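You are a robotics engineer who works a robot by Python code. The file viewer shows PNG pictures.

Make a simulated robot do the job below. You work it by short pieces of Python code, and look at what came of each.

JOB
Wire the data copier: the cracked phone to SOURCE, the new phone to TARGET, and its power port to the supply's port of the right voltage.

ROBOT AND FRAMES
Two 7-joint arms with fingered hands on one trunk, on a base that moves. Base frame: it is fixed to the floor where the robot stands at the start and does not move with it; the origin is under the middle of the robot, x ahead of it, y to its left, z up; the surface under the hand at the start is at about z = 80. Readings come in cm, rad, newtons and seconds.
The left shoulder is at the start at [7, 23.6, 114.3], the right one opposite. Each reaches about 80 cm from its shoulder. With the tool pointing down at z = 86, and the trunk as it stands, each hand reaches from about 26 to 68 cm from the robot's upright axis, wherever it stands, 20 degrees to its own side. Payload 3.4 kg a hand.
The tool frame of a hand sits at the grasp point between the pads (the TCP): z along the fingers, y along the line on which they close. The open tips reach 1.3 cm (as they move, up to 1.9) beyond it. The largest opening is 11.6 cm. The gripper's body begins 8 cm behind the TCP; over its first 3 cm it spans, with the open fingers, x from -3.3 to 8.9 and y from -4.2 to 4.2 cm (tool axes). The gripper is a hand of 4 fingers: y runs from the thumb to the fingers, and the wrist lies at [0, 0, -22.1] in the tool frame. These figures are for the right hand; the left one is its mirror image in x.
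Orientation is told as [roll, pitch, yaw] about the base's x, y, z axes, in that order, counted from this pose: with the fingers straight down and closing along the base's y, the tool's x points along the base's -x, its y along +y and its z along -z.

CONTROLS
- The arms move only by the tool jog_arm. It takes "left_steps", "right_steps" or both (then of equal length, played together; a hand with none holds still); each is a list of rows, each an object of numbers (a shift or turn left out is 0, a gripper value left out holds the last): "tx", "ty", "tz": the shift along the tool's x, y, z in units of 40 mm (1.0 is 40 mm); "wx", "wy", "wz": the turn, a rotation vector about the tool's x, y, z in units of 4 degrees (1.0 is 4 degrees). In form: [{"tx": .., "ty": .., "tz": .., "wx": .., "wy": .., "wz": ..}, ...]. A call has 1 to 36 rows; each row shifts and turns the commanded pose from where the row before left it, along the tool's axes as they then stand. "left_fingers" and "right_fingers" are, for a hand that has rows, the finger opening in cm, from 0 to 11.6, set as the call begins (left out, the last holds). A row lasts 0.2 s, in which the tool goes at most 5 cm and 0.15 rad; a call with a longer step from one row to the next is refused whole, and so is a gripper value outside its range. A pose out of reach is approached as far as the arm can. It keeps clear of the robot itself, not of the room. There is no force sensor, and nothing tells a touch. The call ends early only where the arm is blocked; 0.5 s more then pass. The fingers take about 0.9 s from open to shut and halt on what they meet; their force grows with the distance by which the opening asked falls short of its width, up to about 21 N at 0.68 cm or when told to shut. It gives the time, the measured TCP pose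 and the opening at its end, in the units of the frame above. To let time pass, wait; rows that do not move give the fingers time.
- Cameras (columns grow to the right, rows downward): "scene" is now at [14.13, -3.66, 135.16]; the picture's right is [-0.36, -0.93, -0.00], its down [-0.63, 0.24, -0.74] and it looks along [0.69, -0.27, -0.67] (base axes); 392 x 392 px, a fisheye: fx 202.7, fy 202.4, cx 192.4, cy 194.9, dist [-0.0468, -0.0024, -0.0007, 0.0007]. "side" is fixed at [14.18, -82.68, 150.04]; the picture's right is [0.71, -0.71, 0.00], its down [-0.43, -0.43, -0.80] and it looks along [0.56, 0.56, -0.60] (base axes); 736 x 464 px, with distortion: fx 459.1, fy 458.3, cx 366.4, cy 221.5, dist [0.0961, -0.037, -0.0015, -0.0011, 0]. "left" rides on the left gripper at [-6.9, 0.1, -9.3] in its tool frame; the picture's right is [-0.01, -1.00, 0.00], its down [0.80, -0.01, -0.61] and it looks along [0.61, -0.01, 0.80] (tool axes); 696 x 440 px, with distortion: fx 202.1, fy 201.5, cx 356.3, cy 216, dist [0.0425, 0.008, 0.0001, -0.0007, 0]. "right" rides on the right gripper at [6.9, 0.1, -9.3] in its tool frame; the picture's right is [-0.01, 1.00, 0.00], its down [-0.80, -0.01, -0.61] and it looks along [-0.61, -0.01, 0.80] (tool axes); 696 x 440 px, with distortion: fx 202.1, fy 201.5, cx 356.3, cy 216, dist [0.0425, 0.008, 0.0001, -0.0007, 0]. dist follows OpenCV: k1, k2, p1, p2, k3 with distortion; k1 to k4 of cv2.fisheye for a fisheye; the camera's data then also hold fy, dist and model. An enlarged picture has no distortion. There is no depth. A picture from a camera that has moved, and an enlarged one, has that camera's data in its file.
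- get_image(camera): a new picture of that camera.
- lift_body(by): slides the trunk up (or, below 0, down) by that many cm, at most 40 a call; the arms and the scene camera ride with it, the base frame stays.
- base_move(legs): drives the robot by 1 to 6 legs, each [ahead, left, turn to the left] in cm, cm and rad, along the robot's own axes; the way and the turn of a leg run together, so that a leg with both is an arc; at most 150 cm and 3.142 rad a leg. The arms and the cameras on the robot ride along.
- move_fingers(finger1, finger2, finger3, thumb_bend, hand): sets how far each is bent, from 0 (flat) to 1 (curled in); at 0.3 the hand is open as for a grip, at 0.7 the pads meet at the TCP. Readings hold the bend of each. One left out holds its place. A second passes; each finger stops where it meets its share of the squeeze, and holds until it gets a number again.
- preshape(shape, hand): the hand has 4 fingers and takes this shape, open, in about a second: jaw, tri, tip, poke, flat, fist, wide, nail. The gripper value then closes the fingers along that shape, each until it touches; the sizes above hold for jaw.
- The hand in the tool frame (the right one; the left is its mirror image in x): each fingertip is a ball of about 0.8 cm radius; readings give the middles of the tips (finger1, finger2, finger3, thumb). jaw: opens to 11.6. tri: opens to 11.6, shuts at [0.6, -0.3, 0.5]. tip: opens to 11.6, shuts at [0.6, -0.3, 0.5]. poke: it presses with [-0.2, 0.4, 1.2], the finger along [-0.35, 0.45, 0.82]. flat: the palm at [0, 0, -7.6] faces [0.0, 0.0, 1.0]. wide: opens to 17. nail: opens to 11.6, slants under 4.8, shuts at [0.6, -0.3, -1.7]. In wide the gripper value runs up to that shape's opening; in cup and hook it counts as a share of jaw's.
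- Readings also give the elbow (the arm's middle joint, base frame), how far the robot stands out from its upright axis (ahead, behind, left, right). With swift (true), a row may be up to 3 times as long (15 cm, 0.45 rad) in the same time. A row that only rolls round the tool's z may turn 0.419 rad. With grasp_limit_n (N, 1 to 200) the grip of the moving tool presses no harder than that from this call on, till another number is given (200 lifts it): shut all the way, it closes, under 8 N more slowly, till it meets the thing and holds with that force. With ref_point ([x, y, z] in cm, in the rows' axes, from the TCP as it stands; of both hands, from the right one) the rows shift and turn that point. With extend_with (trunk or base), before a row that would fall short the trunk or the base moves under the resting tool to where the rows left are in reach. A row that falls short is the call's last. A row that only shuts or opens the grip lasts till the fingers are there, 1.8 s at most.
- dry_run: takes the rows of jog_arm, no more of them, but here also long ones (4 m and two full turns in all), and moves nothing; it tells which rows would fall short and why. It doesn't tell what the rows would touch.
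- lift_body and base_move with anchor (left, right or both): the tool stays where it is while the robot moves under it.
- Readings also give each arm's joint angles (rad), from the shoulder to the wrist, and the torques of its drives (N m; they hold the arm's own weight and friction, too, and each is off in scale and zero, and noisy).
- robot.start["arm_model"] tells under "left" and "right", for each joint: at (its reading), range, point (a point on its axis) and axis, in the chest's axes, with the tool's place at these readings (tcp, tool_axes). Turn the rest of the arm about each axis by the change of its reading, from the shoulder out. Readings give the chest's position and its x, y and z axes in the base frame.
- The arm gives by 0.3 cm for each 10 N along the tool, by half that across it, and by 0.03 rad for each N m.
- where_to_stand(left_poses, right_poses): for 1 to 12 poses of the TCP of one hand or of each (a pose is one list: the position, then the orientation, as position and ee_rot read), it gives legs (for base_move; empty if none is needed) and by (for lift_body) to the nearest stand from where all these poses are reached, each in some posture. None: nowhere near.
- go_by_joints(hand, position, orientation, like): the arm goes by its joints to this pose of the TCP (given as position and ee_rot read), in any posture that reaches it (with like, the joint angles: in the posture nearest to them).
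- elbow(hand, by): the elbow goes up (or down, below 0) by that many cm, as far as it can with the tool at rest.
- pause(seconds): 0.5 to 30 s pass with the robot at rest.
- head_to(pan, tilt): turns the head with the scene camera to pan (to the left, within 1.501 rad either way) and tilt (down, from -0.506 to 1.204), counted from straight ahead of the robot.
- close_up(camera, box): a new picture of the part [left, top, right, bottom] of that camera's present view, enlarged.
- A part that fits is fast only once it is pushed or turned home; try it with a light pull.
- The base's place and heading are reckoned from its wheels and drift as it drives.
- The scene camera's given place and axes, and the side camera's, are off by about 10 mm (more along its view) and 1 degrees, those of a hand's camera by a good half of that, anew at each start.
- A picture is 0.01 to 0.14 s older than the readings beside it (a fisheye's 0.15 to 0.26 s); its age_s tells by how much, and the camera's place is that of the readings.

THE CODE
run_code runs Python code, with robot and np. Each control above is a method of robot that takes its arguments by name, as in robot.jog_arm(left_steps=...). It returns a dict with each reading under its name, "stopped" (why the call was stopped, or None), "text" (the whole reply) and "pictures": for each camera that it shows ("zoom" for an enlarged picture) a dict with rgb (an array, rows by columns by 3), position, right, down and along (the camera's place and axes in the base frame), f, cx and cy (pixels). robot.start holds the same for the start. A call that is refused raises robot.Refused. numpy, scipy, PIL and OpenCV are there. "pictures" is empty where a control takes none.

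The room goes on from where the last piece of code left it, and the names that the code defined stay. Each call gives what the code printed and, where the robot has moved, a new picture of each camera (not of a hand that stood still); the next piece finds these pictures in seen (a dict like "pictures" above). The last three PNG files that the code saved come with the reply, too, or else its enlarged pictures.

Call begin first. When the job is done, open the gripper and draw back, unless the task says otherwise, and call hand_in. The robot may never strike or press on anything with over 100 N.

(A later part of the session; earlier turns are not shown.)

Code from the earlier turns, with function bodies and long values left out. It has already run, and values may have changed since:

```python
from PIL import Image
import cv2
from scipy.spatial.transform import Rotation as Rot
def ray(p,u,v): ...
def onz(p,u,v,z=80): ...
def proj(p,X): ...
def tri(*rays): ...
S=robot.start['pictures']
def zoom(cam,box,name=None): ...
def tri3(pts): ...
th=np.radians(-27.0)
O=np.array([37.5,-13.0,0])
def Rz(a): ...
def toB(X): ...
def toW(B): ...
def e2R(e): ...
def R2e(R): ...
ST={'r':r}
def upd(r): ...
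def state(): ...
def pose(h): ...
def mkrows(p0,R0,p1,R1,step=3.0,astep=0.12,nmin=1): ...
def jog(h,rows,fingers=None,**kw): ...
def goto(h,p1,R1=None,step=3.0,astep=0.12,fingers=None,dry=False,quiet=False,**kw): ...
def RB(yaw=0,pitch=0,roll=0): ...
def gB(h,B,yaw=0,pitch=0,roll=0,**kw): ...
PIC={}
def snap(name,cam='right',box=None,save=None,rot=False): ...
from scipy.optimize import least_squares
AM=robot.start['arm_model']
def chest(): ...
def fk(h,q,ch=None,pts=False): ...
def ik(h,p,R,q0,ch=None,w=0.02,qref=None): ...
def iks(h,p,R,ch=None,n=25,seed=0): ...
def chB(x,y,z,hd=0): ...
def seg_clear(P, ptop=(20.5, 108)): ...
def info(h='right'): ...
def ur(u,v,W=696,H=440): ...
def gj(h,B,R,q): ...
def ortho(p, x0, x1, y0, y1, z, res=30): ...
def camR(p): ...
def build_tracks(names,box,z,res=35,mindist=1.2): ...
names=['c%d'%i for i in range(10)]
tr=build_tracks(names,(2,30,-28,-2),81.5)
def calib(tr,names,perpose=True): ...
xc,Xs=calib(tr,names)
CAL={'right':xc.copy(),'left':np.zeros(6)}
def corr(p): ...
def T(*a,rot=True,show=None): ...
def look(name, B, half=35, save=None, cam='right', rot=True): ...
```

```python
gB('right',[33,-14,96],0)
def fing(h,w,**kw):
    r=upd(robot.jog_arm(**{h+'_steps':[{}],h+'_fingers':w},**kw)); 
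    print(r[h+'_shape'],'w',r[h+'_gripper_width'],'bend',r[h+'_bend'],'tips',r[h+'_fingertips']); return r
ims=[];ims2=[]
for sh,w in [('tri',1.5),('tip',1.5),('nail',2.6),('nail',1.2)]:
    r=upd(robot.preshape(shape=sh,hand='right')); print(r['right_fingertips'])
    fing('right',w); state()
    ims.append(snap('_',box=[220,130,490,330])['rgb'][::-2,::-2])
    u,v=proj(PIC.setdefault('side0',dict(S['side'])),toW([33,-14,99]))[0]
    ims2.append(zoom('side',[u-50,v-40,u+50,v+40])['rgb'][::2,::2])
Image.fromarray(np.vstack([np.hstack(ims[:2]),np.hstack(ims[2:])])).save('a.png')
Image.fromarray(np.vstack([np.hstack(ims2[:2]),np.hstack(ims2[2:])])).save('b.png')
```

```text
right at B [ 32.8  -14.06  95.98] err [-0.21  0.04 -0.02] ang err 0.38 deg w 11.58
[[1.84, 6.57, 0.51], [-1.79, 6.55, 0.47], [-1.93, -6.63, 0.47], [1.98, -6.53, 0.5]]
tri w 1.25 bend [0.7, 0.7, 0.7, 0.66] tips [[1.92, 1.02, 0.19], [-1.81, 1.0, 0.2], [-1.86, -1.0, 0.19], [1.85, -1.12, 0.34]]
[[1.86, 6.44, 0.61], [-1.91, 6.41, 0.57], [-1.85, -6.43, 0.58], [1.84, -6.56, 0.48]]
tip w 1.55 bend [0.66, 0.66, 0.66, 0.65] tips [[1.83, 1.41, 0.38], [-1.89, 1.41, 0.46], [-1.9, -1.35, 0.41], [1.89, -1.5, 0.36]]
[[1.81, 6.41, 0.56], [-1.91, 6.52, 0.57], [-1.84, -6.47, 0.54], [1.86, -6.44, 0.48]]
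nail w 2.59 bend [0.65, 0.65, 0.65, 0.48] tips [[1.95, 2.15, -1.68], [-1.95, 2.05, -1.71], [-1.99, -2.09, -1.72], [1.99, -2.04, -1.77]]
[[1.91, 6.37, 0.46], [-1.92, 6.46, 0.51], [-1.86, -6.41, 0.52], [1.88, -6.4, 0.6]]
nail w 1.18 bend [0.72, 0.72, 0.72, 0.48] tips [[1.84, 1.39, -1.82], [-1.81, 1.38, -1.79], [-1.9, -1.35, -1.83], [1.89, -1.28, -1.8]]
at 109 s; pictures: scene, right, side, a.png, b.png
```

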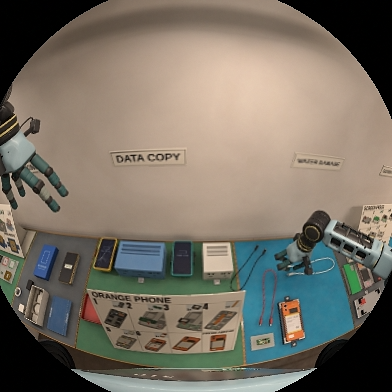

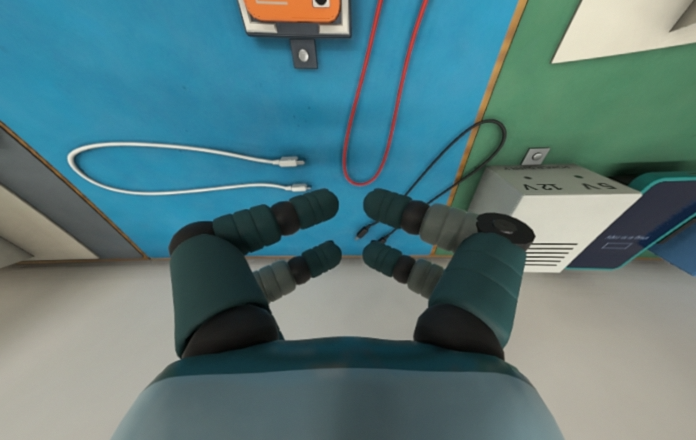

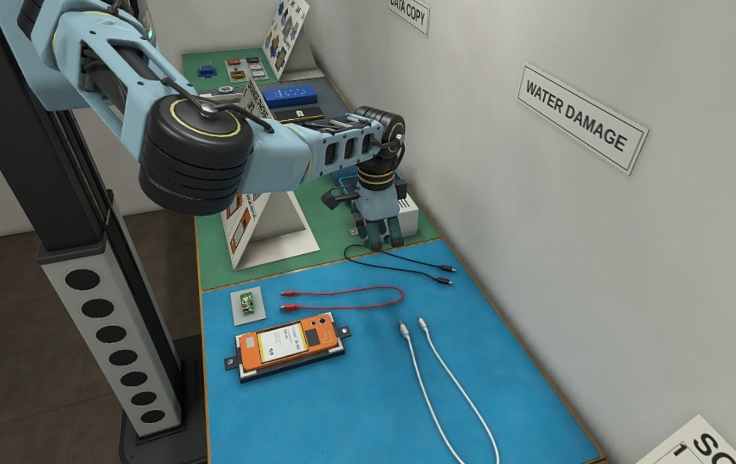

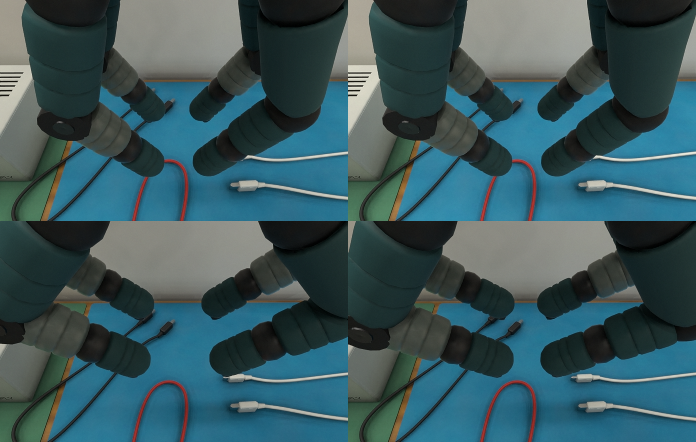

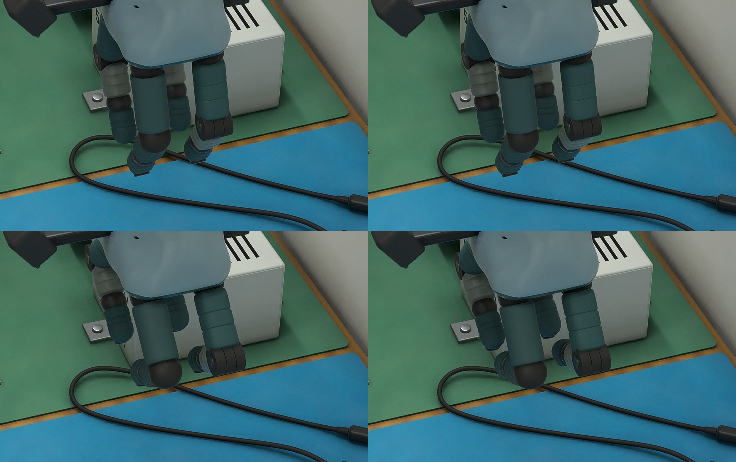

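```python
def seg_clear(P,ptop=(22.4,106.4)):
    B=toB(P); out=[]
    for a,b in ((B[3],B[5]),(B[1],B[3])):
        ts=np.linspace(0,1,30)[:,None];Q=a+(b-a)*ts
        dy=np.maximum(0,np.maximum(5-Q[:,1],Q[:,1]-49))
        px=ptop[0]-0.045*(np.clip(Q[:,1],5,49)-5)
        out.append(np.min(np.sqrt((Q[:,0]-px)**2+(Q[:,2]-ptop[1])**2+dy**2)))
    return np.round(out,1)
upd(robot.preshape(shape='tip',hand='right')); fing('right',5)
gB('right',[33.5,-10,96],0); info()
r=upd(robot.elbow(hand='right',by=15)); print(r['stopped']); info()
gB('right',[33.5,-3,94],0); info()
snap('p0',save='a.png',rot=True)
```

```text
tip w 4.82 bend [0.54, 0.54, 0.54, 0.53] tips [[1.89, 3.25, 0.49], [-1.83, 3.11, 0.43], [-1.84, -3.14, 0.52], [1.9, -3.21, 0.51]]
right at B [33.47 -9.86 96.13] err [0.04 0.14 0.13] ang err 0.33 deg w 4.98
q [0.92, 1.082, -1.299, 1.855, 1.192, -1.36, -0.796] elbow [ 10.27 -28.57 126.02] chest [ -9.    17.97 134.48] clear [22.  37.1]
None
q [1.927, 0.85, -2.559, 1.857, 1.618, -0.826, -0.695] elbow [ 16.61 -24.82 138.89] chest [ -8.98  17.97 134.46] clear [22.  38.5]
right at B [33.4  -2.98 93.92] err [-0.08  0.06 -0.08] ang err 0.30 deg w 4.98
q [1.71, 0.74, -2.328, 1.826, 1.501, -0.902, -0.504] elbow [ 19.34 -22.55 135.03] chest [ -9.08  18.07 134.09] clear [16.6 36.6]
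at 116 s; pictures: scene, right, side, a.png
```

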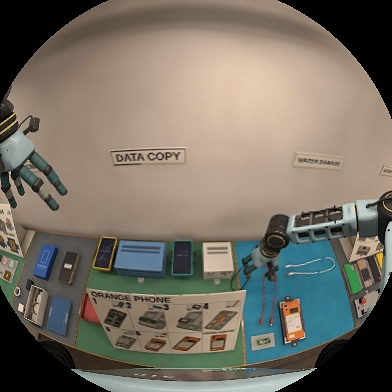

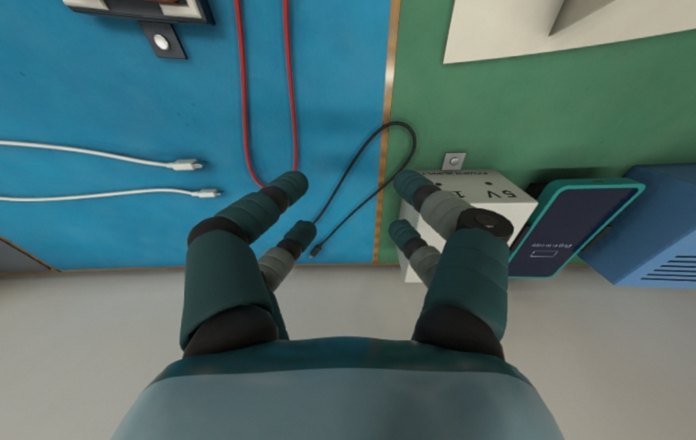

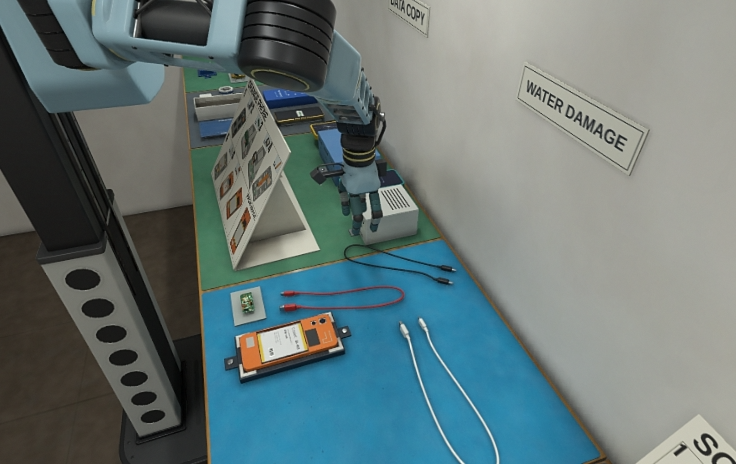

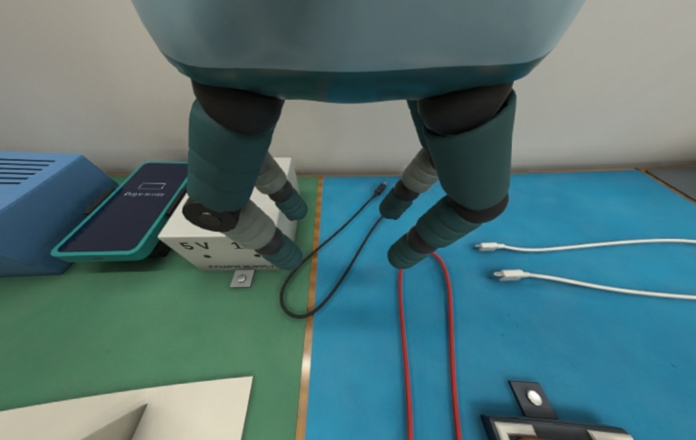

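```python
def Tz(n,u,v): return (n,u,v)
T(('p0',208,257),('v3y',425,296),show='5V port')
T(('p0',158,237),('v3y',385,270),show='supply top front left')
T(('p0',242,279),('v3y',461,338),show='supply screw')
T(('p0',90,259),('v3y',217,298),show='teal port')
T(('v2',71,314),('v3z',95,285),show='yellow port')
T(('v2',110,305),('v3z',178,265),show='copier top front left')
gB('right',[33,-1,90.5],0); info()
gB('right',[33,7,90.5],0); info()
look('p1',[37.3,8,84],50,'a.png')
gB('right',[33,20,90.5],0); info()
look('p2',[36,23,85],50,'b.png')
```

```text
5V port [36.87 11.73 83.79] [0.05 0.05]
supply top front left [37.14 14.62 87.38] [0.01 0.01]
supply screw [35.64  9.05 80.3 ] [0.02 0.02]
teal port [36.64 22.67 84.43] [0.08 0.08]
yellow port [35.98 53.74 86.79] [0.06 0.06]
copier top front left [37.26 49.14 86.38] [0.11 0.11]
right at B [32.95 -1.06 90.49] err [-0.07 -0.03 -0.01] ang err 0.33 deg w 4.98
q [1.532, 0.702, -2.213, 1.761, 1.388, -0.925, -0.443] elbow [ 19.91 -21.53 131.52] chest [ -9.13  18.1  133.96] clear [13.4 34.7]
right at B [33.08  6.9  90.68] err [ 0.03 -0.13  0.18] ang err 0.30 deg w 4.98
q [1.475, 0.485, -2.126, 1.676, 1.4, -0.988, -0.3] elbow [ 22.47 -16.31 130.08] chest [ -9.1   18.16 133.96] clear [12.5 31.2]
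right at B [33.23 20.29 90.56] err [0.34 0.15 0.06] ang err 0.40 deg w 4.98
q [1.379, 0.075, -2.03, 1.353, 1.471, -1.073, -0.216] elbow [ 24.33  -5.17 127.68] chest [ -9.12  18.35 134.06] clear [12.9 23.4]
at 120 s; pictures: scene, right, side, a.png, b.png
```

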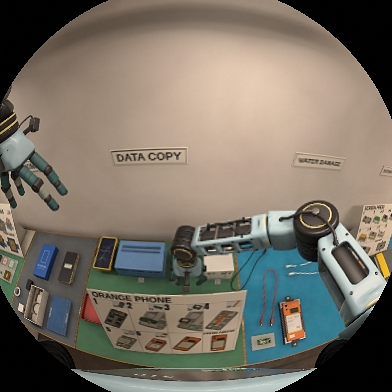

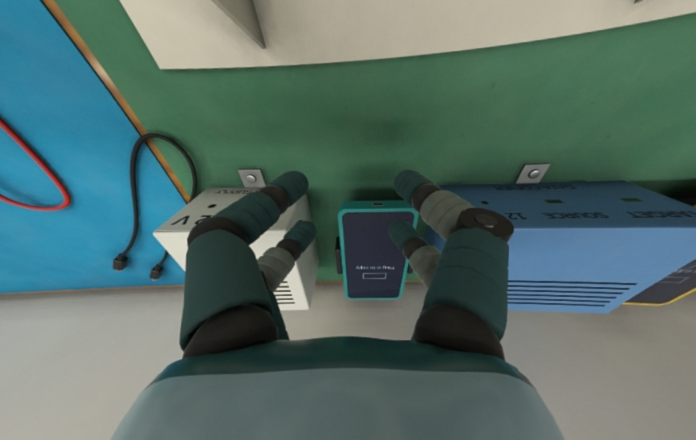

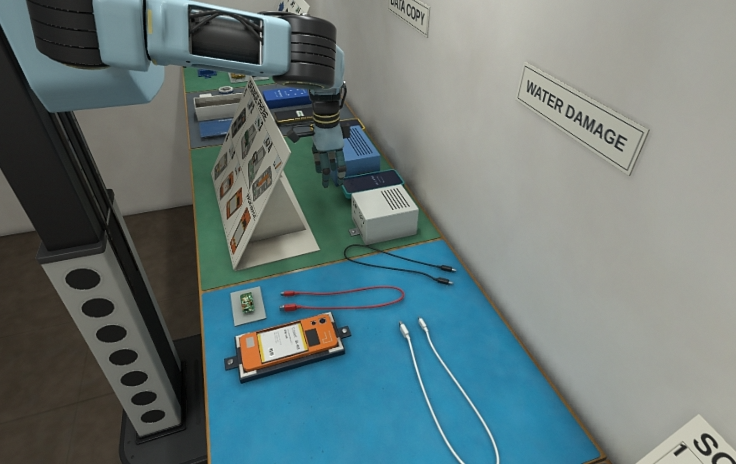

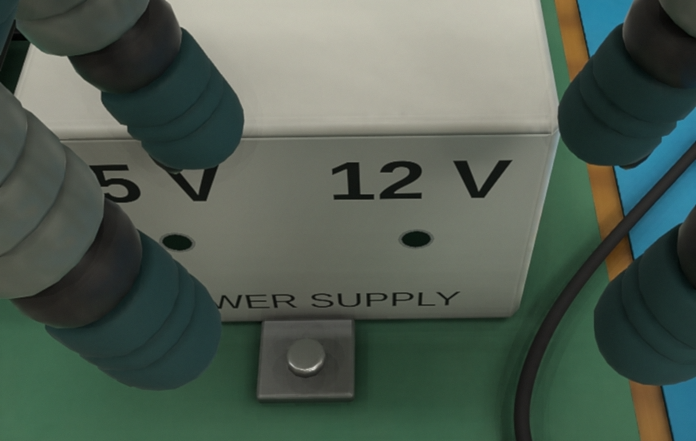

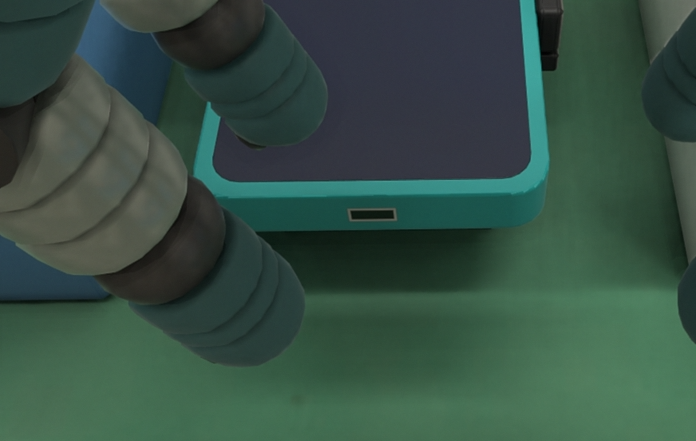

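```python
gB('right',[35.5,20,92],0); gB('right',[35.5,20,114],0); info()
def best(h,B,R,ch,q0,show=True):
    q,e=ik(h,toW(B),R,np.array(q0),ch,w=0.05)
    rg=np.array(AM[h]['range']);P=fk(h,q,ch,True)[2]
    if show: print('  ',B,'err %.2f'%e,q,'margin %.2f'%np.min(np.minimum(q-rg[:,0],rg[:,1]-q)),'elb',toB(P[3]),seg_clear(P))
    return q
for st in [(-6,25,128,35),(-8,26,128,25),(-7,24,124,40)]:
    print(st);ch=chB(*st)
    for B,y in [([32,54,87],0),([33,45,83.5],0),([33,33,83.5],0),([32,23,84.5],0),([33,6,84],0),([16,-10,81],180),([38,-23,81],90),([50,-12,81],-35),([30,-5,81],-90)]:
        best('right',B,RB(y),ch,[1.5,0.6,-2.1,1.6,1.5,-1.0,-0.4-np.radians(y)*(1 if y!=180 else -1)+np.radians(st[3])*0.3])
```

```text
right at B [35.52 19.91 92.01] err [-0.02 -0.09  0.01] ang err 0.39 deg w 4.98
right at B [ 35.31  19.91 113.92] err [-0.21  0.01 -0.08] ang err 0.26 deg w 4.98
q [1.799, 0.211, -1.754, 1.55, 1.798, -1.442, -0.271] elbow [ 24.55  -8.79 139.43] chest [ -9.13  18.03 133.69] clear [32.2 34.2]
(-6, 25, 128, 35)
   [32, 54, 87] err 0.00 [ 1.4   0.03 -1.99  1.13  1.59 -1.12  0.17] margin 0.43 elb [ 33.89  26.58 122.35] [12.7 18.6]
   [33, 45, 83.5] err 0.00 [ 1.4   0.31 -2.07  1.49  1.43 -1.01  0.3 ] margin 0.50 elb [ 37.83  19.79 122.1 ] [12.4 19. ]
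   [33, 33, 83.5] err 0.00 [ 1.42  0.71 -2.14  1.91  1.18 -0.99  0.39] margin 0.42 elb [ 40.     9.04 123.15] [11.9 19.7]
   [32, 23, 84.5] err 0.00 [ 1.42  1.09 -2.22  2.19  0.99 -1.01  0.34] margin 0.32 elb [ 37.9   -1.2  124.23] [10.4 20. ]
   [33, 6, 84] err 0.00 [ 1.26  1.77 -2.2   2.26  0.91 -0.85 -0.23] margin 0.25 elb [ 25.8  -14.61 127.43] [10.1 22.3]
   [16, -10, 81] err 1.58 [ 0.96  2.14 -2.55  2.19  0.32 -0.31  2.98] margin 0.02 elb [ 16.44 -16.96 133.83] [16.2 23.6]
   [38, -23, 81] err 3.07 [ 1.46  2.03 -2.41  1.53  1.57 -0.63 -2.98] margin 0.02 elb [ 18.75 -17.17 127.16] [25.6 23. ]
   [50, -12, 81] err 0.00 [ 1.34  1.59 -2.28  1.29  1.94 -0.69 -0.83] margin 0.28 elb [ 29.71 -12.   125.9 ] [25.1 21.4]
   [30, -5, 81] err 0.00 [ 1.09  1.94 -2.27  2.11  0.91 -0.53  1.09] margin 0.30 elb [ 21.57 -16.33 130.16] [12.9 23.4]
(-8, 26, 128, 25)
   [32, 54, 87] err 0.00 [ 1.33 -0.23 -1.96  0.79  1.63 -1.17 -0.08] margin 0.17 elb [ 26.86  26.28 120.76] [11.7 15.4]
   [33, 45, 83.5] err 0.00 [ 1.36  0.1  -2.04  1.25  1.51 -1.05  0.08] margin 0.50 elb [ 32.19  18.68 121.02] [12.2 16.9]
   [33, 33, 83.5] err 0.00 [ 1.42  0.51 -2.12  1.72  1.32 -0.99  0.19] margin 0.45 elb [ 35.02   7.98 122.96] [11.9 18.6]
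   [32, 23, 84.5] err 0.00 [ 1.46  0.87 -2.19  2.02  1.15 -0.99  0.17] margin 0.37 elb [ 33.59  -1.74 124.39] [10.4 19.7]
   [33, 6, 84] err 0.00 [ 1.42  1.49 -2.23  2.12  1.06 -0.92 -0.33] margin 0.33 elb [ 23.16 -15.19 125.74] [ 9.8 23.3]
   [16, -10, 81] err 0.00 [ 1.07  2.04 -2.43  2.19  0.6  -0.47  2.67] margin 0.14 elb [  9.26 -19.65 131.27] [16.6 25.9]
   [38, -23, 81] err 2.67 [ 1.73  1.78 -2.55  1.43  1.57 -0.75 -2.98] margin 0.02 elb [ 16.02 -18.5  125.09] [25.9 24.5]
   [50, -12, 81] err 0.00 [ 1.2   1.28 -2.03  1.07  1.94 -0.82 -0.86] margin 0.53 elb [ 27.04 -11.6  123.2 ] [22.9 21. ]
   [30, -5, 81] err 0.00 [ 1.24  1.74 -2.22  2.02  1.07 -0.7   0.93] margin 0.35 elb [ 16.98 -18.34 127.27] [12.9 25. ]
(-7, 24, 124, 40)
   [32, 54, 87] err 0.00 [ 1.51  0.18 -1.97  1.28  1.63 -1.16  0.23] margin 0.58 elb [ 35.53  26.22 121.21] [12.7 16.4]
   [33, 45, 83.5] err 0.00 [ 1.5   0.46 -2.06  1.63  1.47 -1.05  0.34] margin 0.50 elb [ 39.04  19.32 120.94] [12.4 16.5]
   [33, 33, 83.5] err 0.00 [ 1.53  0.87 -2.15  2.04  1.24 -1.05  0.4 ] margin 0.42 elb [ 40.52   8.18 121.68] [11.9 16.8]
   [32, 23, 84.5] err 0.00 [ 1.51  1.29 -2.21  2.32  1.05 -1.09  0.29] margin 0.20 elb [ 37.16  -2.93 121.84] [10.4 16.7]
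   [33, 6, 84] err 0.00 [ 1.2   1.98 -2.06  2.37  1.   -0.91 -0.32] margin 0.14 elb [ 23.39 -15.07 125.97] [ 9.8 19.3]
   [16, -10, 81] err 0.37 [ 0.89  2.33 -2.55  2.29  0.26 -0.27  2.98] margin 0.02 elb [ 14.98 -15.43 133.33] [16.5 19.8]
   [38, -23, 81] err 3.44 [ 1.34  2.2  -2.24  1.63  1.57 -0.7  -2.98] margin 0.02 elb [ 17.25 -16.75 125.66] [24.8 19.8]
   [50, -12, 81] err 0.00 [ 1.45  1.83 -2.21  1.4   1.77 -0.84 -0.78] margin 0.36 elb [ 26.88 -13.43 122.97] [23.8 18.1]
   [30, -5, 81] err 0.00 [ 0.98  2.14 -2.15  2.22  1.02 -0.54  0.98] margin 0.29 elb [ 19.95 -15.61 129.9 ] [12.8 19.8]
at 123 s; pictures: scene, right, side
```

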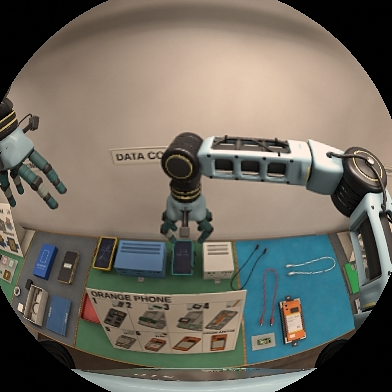

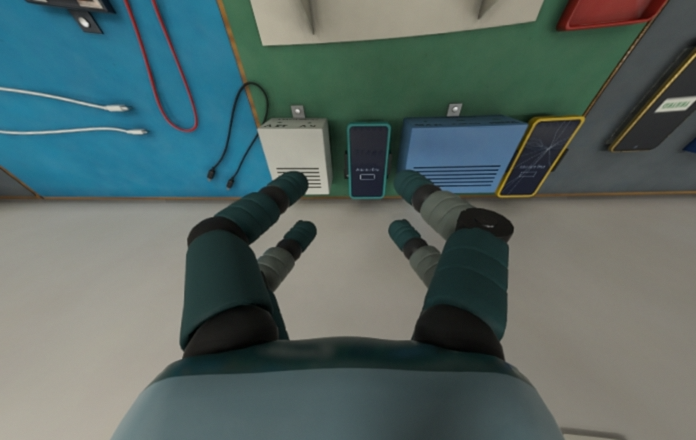

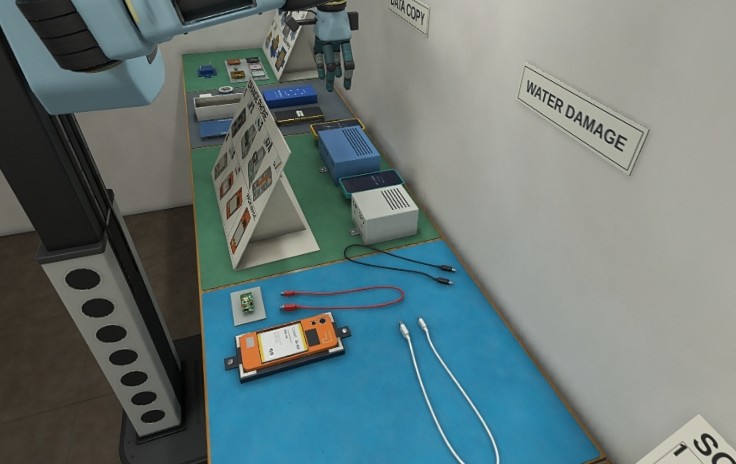

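```python
gB('right',[33,14,122],0)
def base_now():
    x,y,h=ST['r']['robot x, y, heading']; b=toB([x,y,0]); return b[0],b[1],np.degrees(h-th)
def base_to(x,y,hd):
    bx,by,bh=base_now(); d=Rz(np.radians(bh)).T@np.array([x-bx,y-by,0])
    legs=[]
    if np.linalg.norm(d)>0.5: legs.append([float(d[0]),float(d[1]),0.])
    if abs(hd-bh)>0.5: legs.append([0.,0.,float(np.radians(hd-bh))])
    r=upd(robot.base_move(legs=legs)); print(r['stopped'],np.round(base_now(),2))
base_to(-7,24,28)
upd(robot.lift_body(by=-6)); info(); print(toB(pose('right')[0]),toB(pose('left')[0]))
gB('right',[35.5,40,115],0); info()
snap('v4',save='a.png',rot=True)
```

```text
right at B [ 33.05  14.01 122.22] err [ 0.05 -0.01  0.22] ang err 0.43 deg w 4.98
None [-6.9  23.71 28.83]
q [1.927, 0.436, -1.651, 1.752, 1.892, -1.581, -0.264] elbow [ 36.45  10.12 137.  ] chest [ -6.76  24.   128.17] clear [33.7 24.5]
[ 32.29  40.64 116.09] [  9.96  67.39 128.98]
right at B [ 35.49  40.05 114.91] err [ 0.01  0.05 -0.09] ang err 0.42 deg w 4.98
q [1.93, 0.464, -1.721, 1.689, 1.892, -1.552, 0.119] elbow [ 36.59   9.49 136.98] chest [ -6.72  23.97 128.19] clear [33.6 24.5]
at 129 s; pictures: scene, right, left, side, a.png
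```

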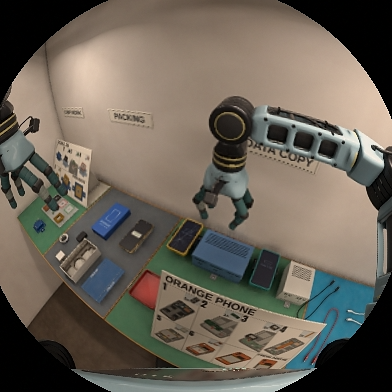

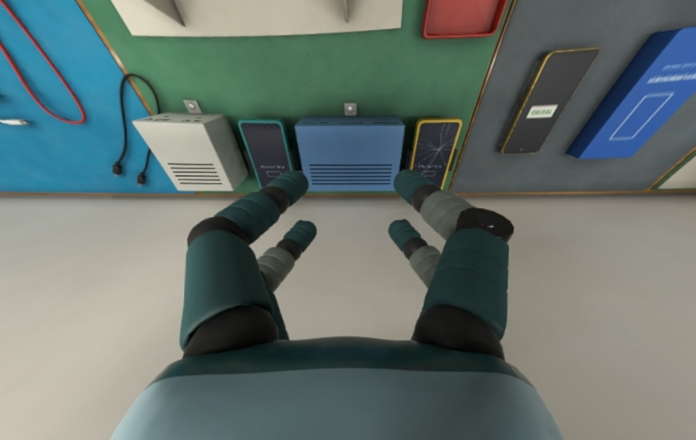

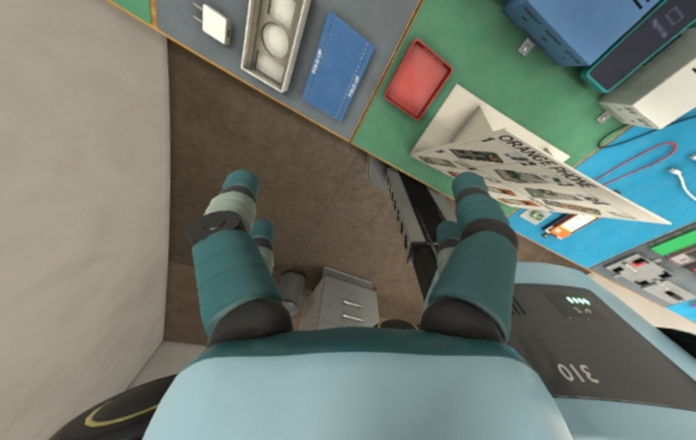

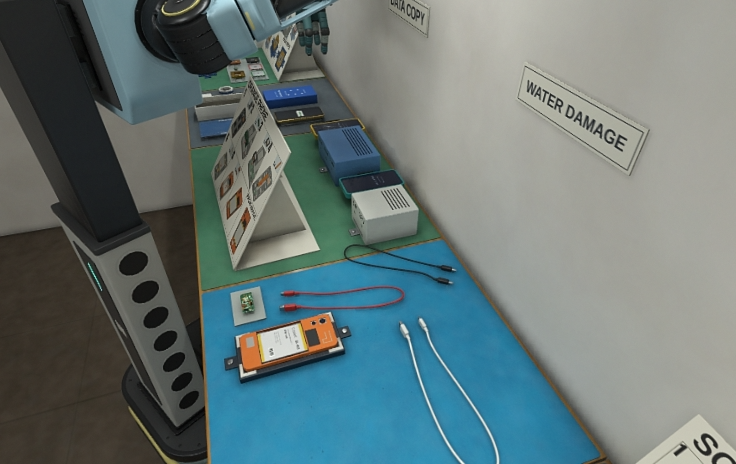

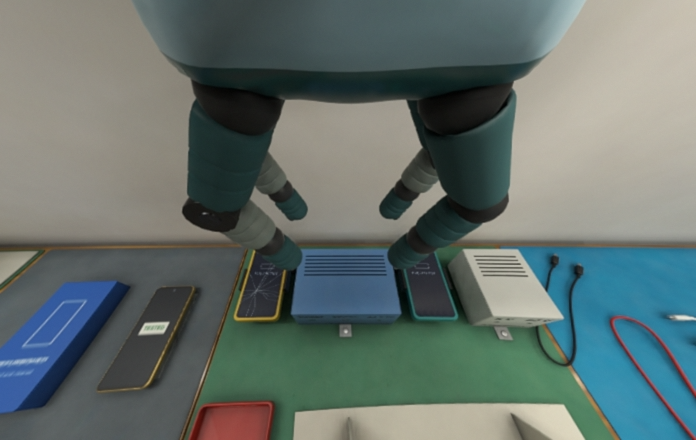

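```python
def pr(n,B,rot=True):
    p=corr(PIC[n]);uv=proj(p,toW(B))[0];H,W=p['rgb'].shape[:2]
    return np.array(ur(*uv,W,H)) if rot else uv
def oz(n,u,v,z,rot=True):
    p=corr(PIC[n]);H,W=p['rgb'].shape[:2]
    return toB(onz(p,*(ur(u,v,W,H) if rot else (u,v)),z=z))
print(oz('v4',504,334,80.3),oz('v4',345,330,80.3),oz('v4',294,412,80.3),oz('v4',563,404,80.3))
fing('right',11.6)
gB('right',[35.5,40,93],0); info()
gB('right',[32.5,40,91],0); info()
look('q1',[37,40,84],75,'a.png')
gB('right',[32.5,47,91],0); info()
look('q2',[37,47,84],75,'b.png')
gB('right',[32.5,54,91.5],0); info()
look('q3',[37,54,86],75,'c.png')
```

```text
[35.28  9.   80.3 ] [35.49 39.03 80.3 ] [24.31 47.39 80.3 ] [26.22  5.39 80.3 ]
tip w 11.58 bend [0.3, 0.3, 0.3, 0.3] tips [[1.93, 6.57, 0.54], [-1.88, 6.62, 0.53], [-1.95, -6.58, 0.54], [1.92, -6.52, 0.57]]
right at B [35.3  39.85 92.89] err [-0.25 -0.04 -0.11] ang err 0.21 deg w 11.58
q [1.56, 0.405, -1.965, 1.651, 1.524, -1.171, 0.188] elbow [ 37.23  11.38 127.04] chest [ -6.71  24.01 128.35] clear [16.7 21.4]
right at B [32.56 40.14 91.03] err [0.11 0.09 0.03] ang err 0.26 deg w 11.58
q [1.534, 0.361, -2.002, 1.684, 1.473, -1.131, 0.283] elbow [ 36.97  12.54 126.56] chest [ -6.68  24.03 128.53] clear [13.4 21.2]
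right at B [32.73 47.07 91.12] err [ 0.23 -0.04  0.12] ang err 0.28 deg w 11.58
q [1.466, 0.129, -1.925, 1.358, 1.546, -1.19, 0.182] elbow [ 35.1   18.63 124.8 ] chest [ -6.64  24.01 128.52] clear [13.9 20.1]
right at B [32.23 54.14 91.61] err [-0.17  0.25  0.11] ang err 0.46 deg w 11.58
q [1.408, -0.161, -1.883, 0.92, 1.616, -1.25, 0.021] elbow [ 30.01  24.87 123.43] chest [ -6.71  24.16 128.59] clear [14.4 18.6]
at 136 s; pictures: scene, right, side, a.png, b.png, c.png
```

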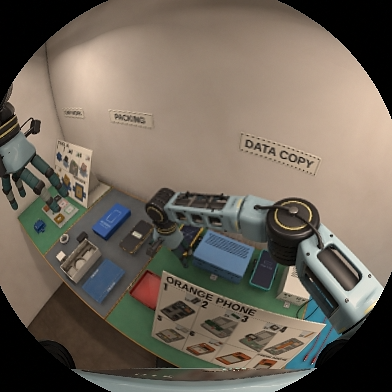

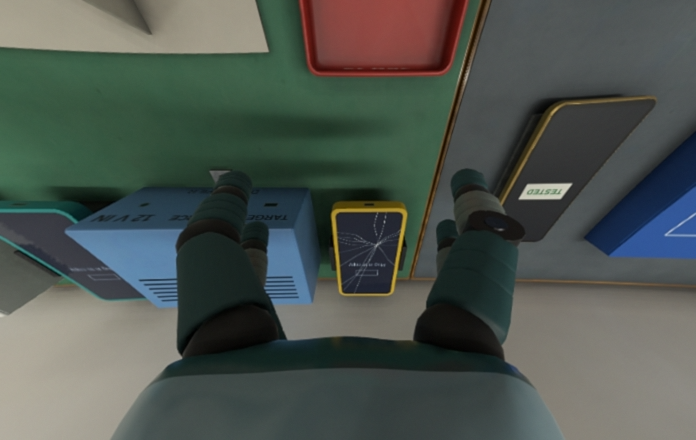

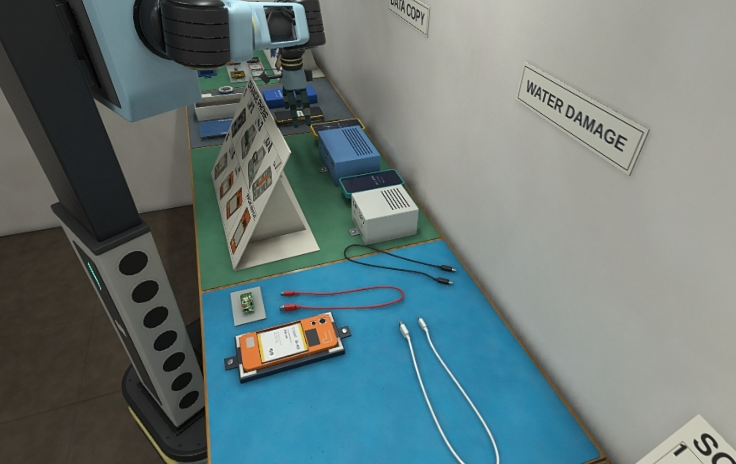

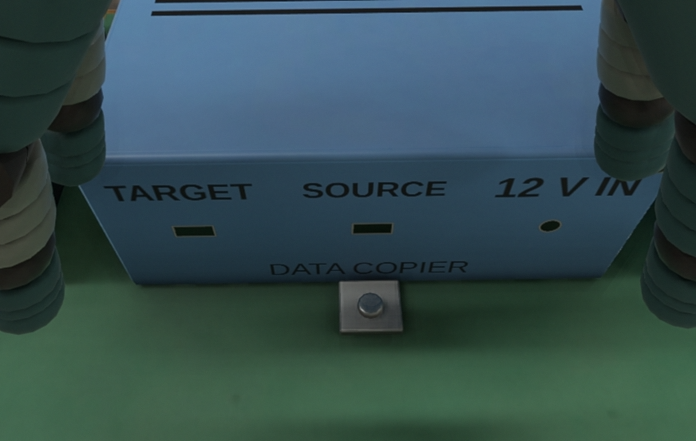

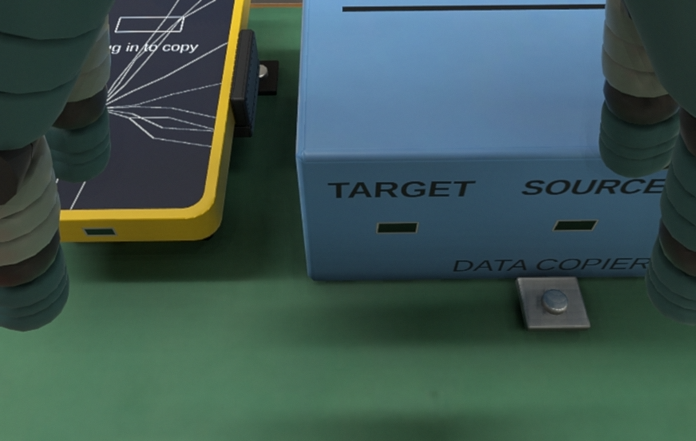

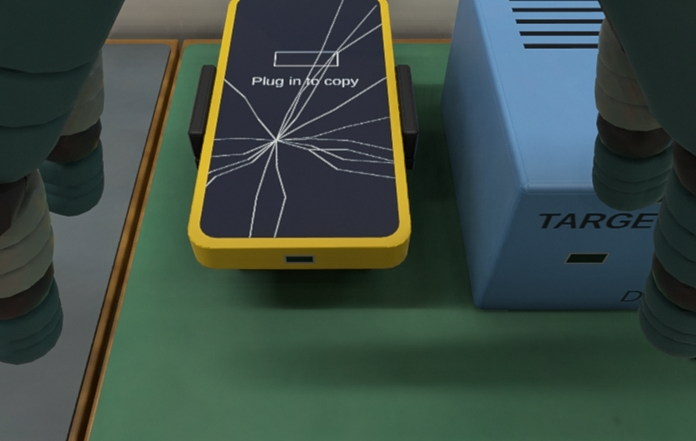

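```python
Pt={}
Pt['target']=T(('q1',194.5,231.5),('q2',397,228),('q3',586,258.5),show='TARGET')
Pt['source']=T(('q1',372.5,228.5),('q2',576,225.5),show='SOURCE')
Pt['yel']=T(('q2',99.5,232),('q3',299.5,259),show='yellow port')
T(('q2',107,108),('q3',276,140),show='crack centre')
T(('q2',183,17),('q3',338,52),show='battery icon TR')
T(('q2',118,17),('q3',275,52),show='battery icon TL')
T(('q2',71,209),('q3',276,236),show='crack bottom')
T(('q2',212,146),('q3',395,176),show='crack right')
T(('q1',371,303),('q2',555,299),show='screw')
T(('q1',339,332),('q2',527,329),show='tab corner')
T(('q1',131,284),('q2',308,279),('q3',477,308),show='copier bottom left')
look('q3b',Pt['yel'],25,'a.png')
gB('right',[31.5,50,91.5],0)
look('q4',[42,54,86],75,'b.png')
gB('right',[32.5,33,91],0)
look('q5',[37,33,84],75,'c.png')
```

```text
TARGET [36.78 45.34 83.84] [0.05 0.07 0.07]
SOURCE [36.49 39.17 84.24] [0.01 0.01]
yellow port [36.84 55.71 83.79] [0.06 0.06]
crack centre [43.11 56.92 83.6 ] [0.04 0.04]
battery icon TR [47.83 54.24 84.59] [0.04 0.04]
battery icon TL [47.79 57.14 84.64] [0.03 0.03]
crack bottom [37.26 56.51 84.62] [0.07 0.07]
crack right [40.3  52.08 84.37] [0.07 0.07]
screw [35.45 39.15 80.78] [0.01 0.01]
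tab corner [34.38 40.38 80.56] [0.01 0.01]
copier bottom left [36.78 48.6  80.23] [0.06 0.04 0.08]
right at B [31.54 49.86 91.49] err [-0.03 -0.14 -0.01] ang err 0.33 deg w 11.58
right at B [32.58 33.02 90.91] err [ 0.08 -0.02 -0.09] ang err 0.15 deg w 11.58
at 138 s; pictures: scene, right, side, a.png, b.png, c.png
```

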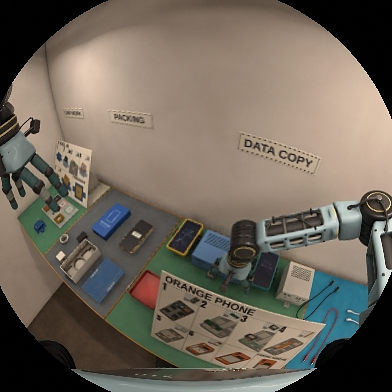

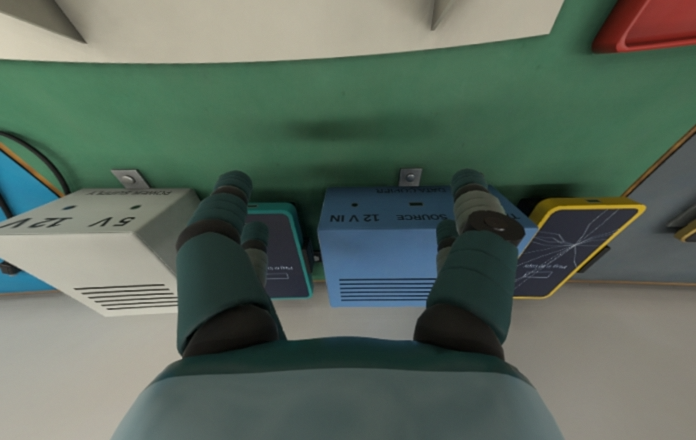

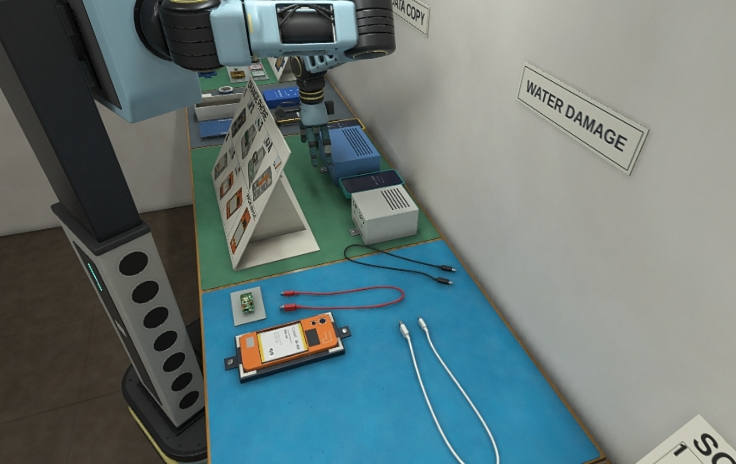

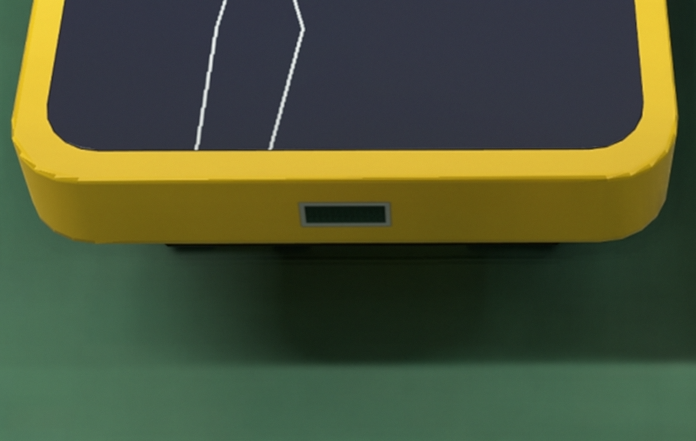

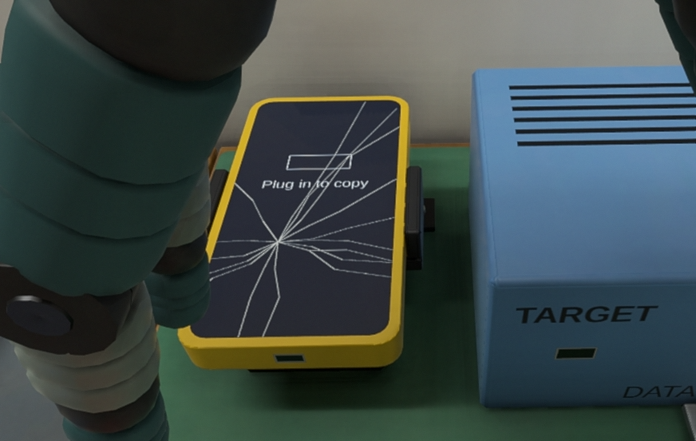

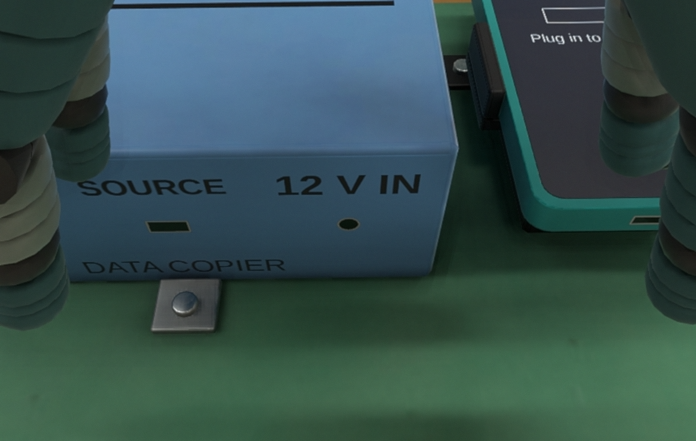

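```python
gB('right',[32.5,26,91],0); info()
look('q6',[37,26,84],75,'a.png')
gB('right',[32.5,16,91],0); info()
look('q7',[37,16,84],75,'b.png')
gB('right',[32.5,6,91],0); info()
look('q8',[37,6,84],75,'c.png')
```

```text
right at B [32.52 25.87 90.95] err [-0.04 -0.12 -0.05] ang err 0.10 deg w 11.58
q [1.649, 0.84, -2.18, 2.145, 1.297, -1.084, 0.288] elbow [ 37.13  -0.75 128.05] chest [ -6.82  24.   128.03] clear [12.6 21.7]
right at B [32.61 16.07 91.22] err [0.13 0.02 0.22] ang err 0.46 deg w 11.58
q [1.649, 1.29, -2.222, 2.344, 1.157, -1.157, 0.058] elbow [ 31.57 -11.25 127.1 ] chest [ -6.85  23.91 127.45] clear [12.3 21.8]
right at B [32.33  5.96 90.87] err [-0.17  0.04 -0.13] ang err 0.25 deg w 11.58
q [1.583, 1.77, -2.208, 2.393, 1.086, -1.159, -0.346] elbow [ 20.79 -19.31 126.46] chest [ -6.74  23.87 128.01] clear [11.9 23.7]
at 143 s; pictures: scene, right, side, a.png, b.png, c.png
```

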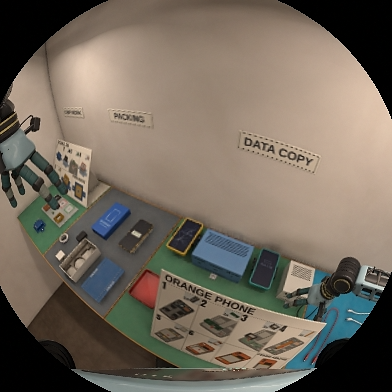

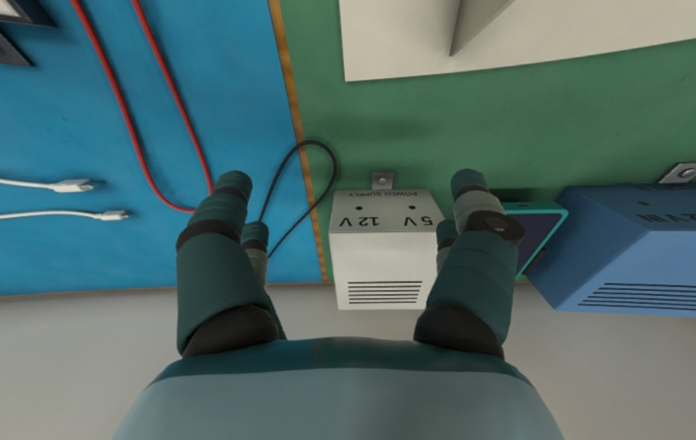

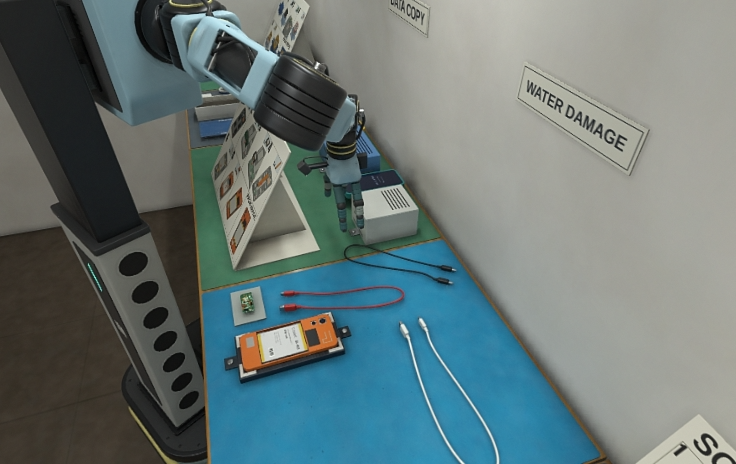

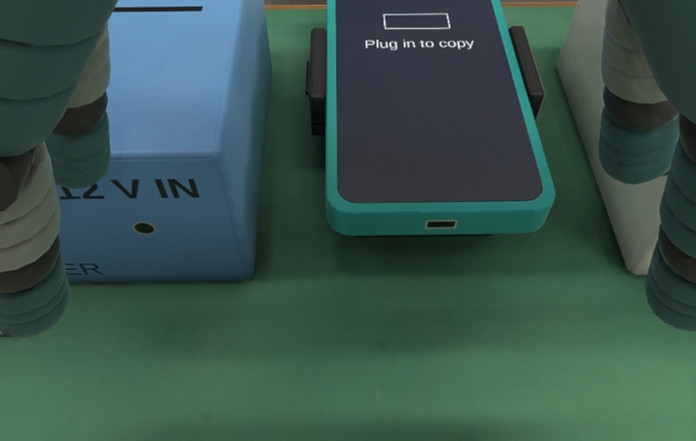

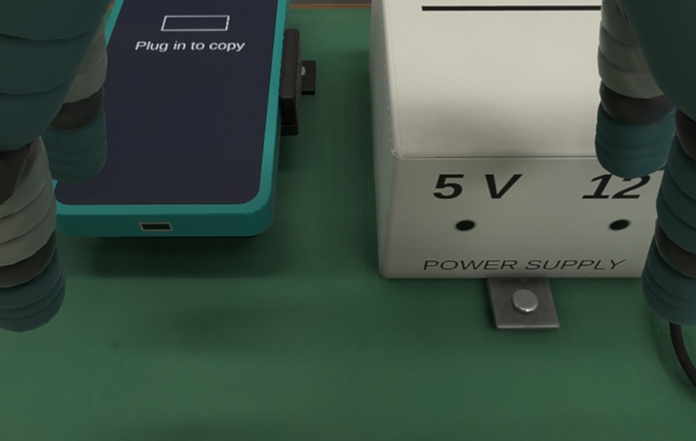

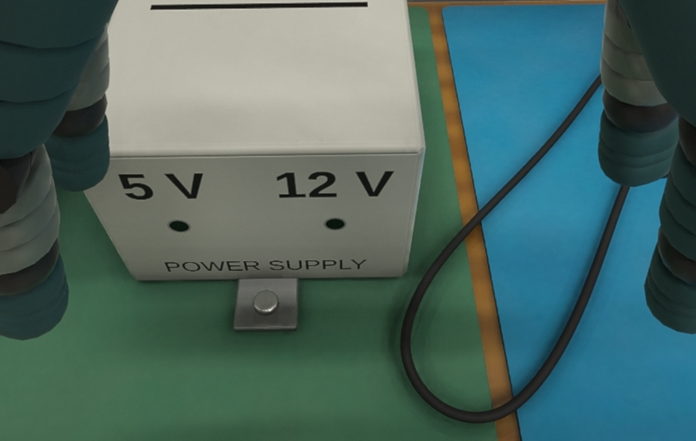

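```python
Pt['target']=T(('q1',194.5,231.5),('q2',397,228),('q3',586,258.5),('q4',575.5,353.5),show='TARGET')
Pt['source']=T(('q1',372.5,228.5),('q2',576,225.5),('q5',168,227),show='SOURCE')
Pt['yel']=T(('q2',99.5,232),('q3',299.5,259),('q4',289.5,358),show='yellow port')
Pt['pin']=T(('q1',550,226),('q5',348.5,224),('q6',144.5,228),show='12V IN')
Pt['teal']=T(('q6',441,224),('q7',156.5,227),show='teal')
Pt['p12']=T(('q7',619.5,224.5),('q8',335.5,224),show='12V')
T(('q7',465,225),('q8',179,226),show='5V')
print(oz('q1',131,284,80.15),oz('q1',606,279,80.15),oz('q8',135,280,80.15),oz('q8',408,275,80.15))
gB('right',[32.5,-10,91],0); info()
gB('right',[26,-12,92],-90); info()
r=gB('right',[20,-12,92],-175); info()
look('r3',[14,-11,80.5],60,'a.png')
```

```text
TARGET [36.81 45.36 83.84] [0.06 0.1  0.05 0.08]
SOURCE [36.6  39.14 84.15] [0.06 0.04 0.09]
yellow port [36.82 55.72 83.87] [0.1  0.04 0.08]
12V IN [36.71 32.99 84.06] [0.1  0.08 0.03]
teal [36.89 22.73 83.81] [0.02 0.02]
12V [36.93  6.43 83.83] [0.02 0.02]
5V [36.94 11.87 83.83] [0.03 0.03]
[36.76 48.65 80.15] [36.65 29.71 80.15] [36.95 14.46 80.15] [37.    3.61 80.15]
right at B [32.47 -9.93 90.85] err [ 0.    0.07 -0.15] ang err 0.14 deg w 11.58
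q [1.424, 2.224, -2.039, 2.211, 1.271, -1.052, -1.026] elbow [  8.72 -21.1  128.76] chest [ -6.83  23.79 127.78] clear [19.  24.6]
right at B [ 26.2  -12.01  92.13] err [ 0.17 -0.1   0.13] ang err 0.29 deg w 11.58
q [1.105, 2.41, -1.955, 2.354, 1.299, -0.836, 0.482] elbow [  5.2  -19.84 135.01] chest [ -6.87  23.85 127.82] clear [18.9 24.6]
right at B [ 20.16 -11.93  92.01] err [ 0.18 -0.01  0.01] ang err 0.15 deg w 11.58
q [0.686, 2.447, -1.951, 2.466, 1.169, -0.454, 2.107] elbow [  8.43 -16.88 141.98] chest [ -6.82  23.84 127.55] clear [18.8 24.4]
at 152 s; pictures: scene, right, side, a.png
```

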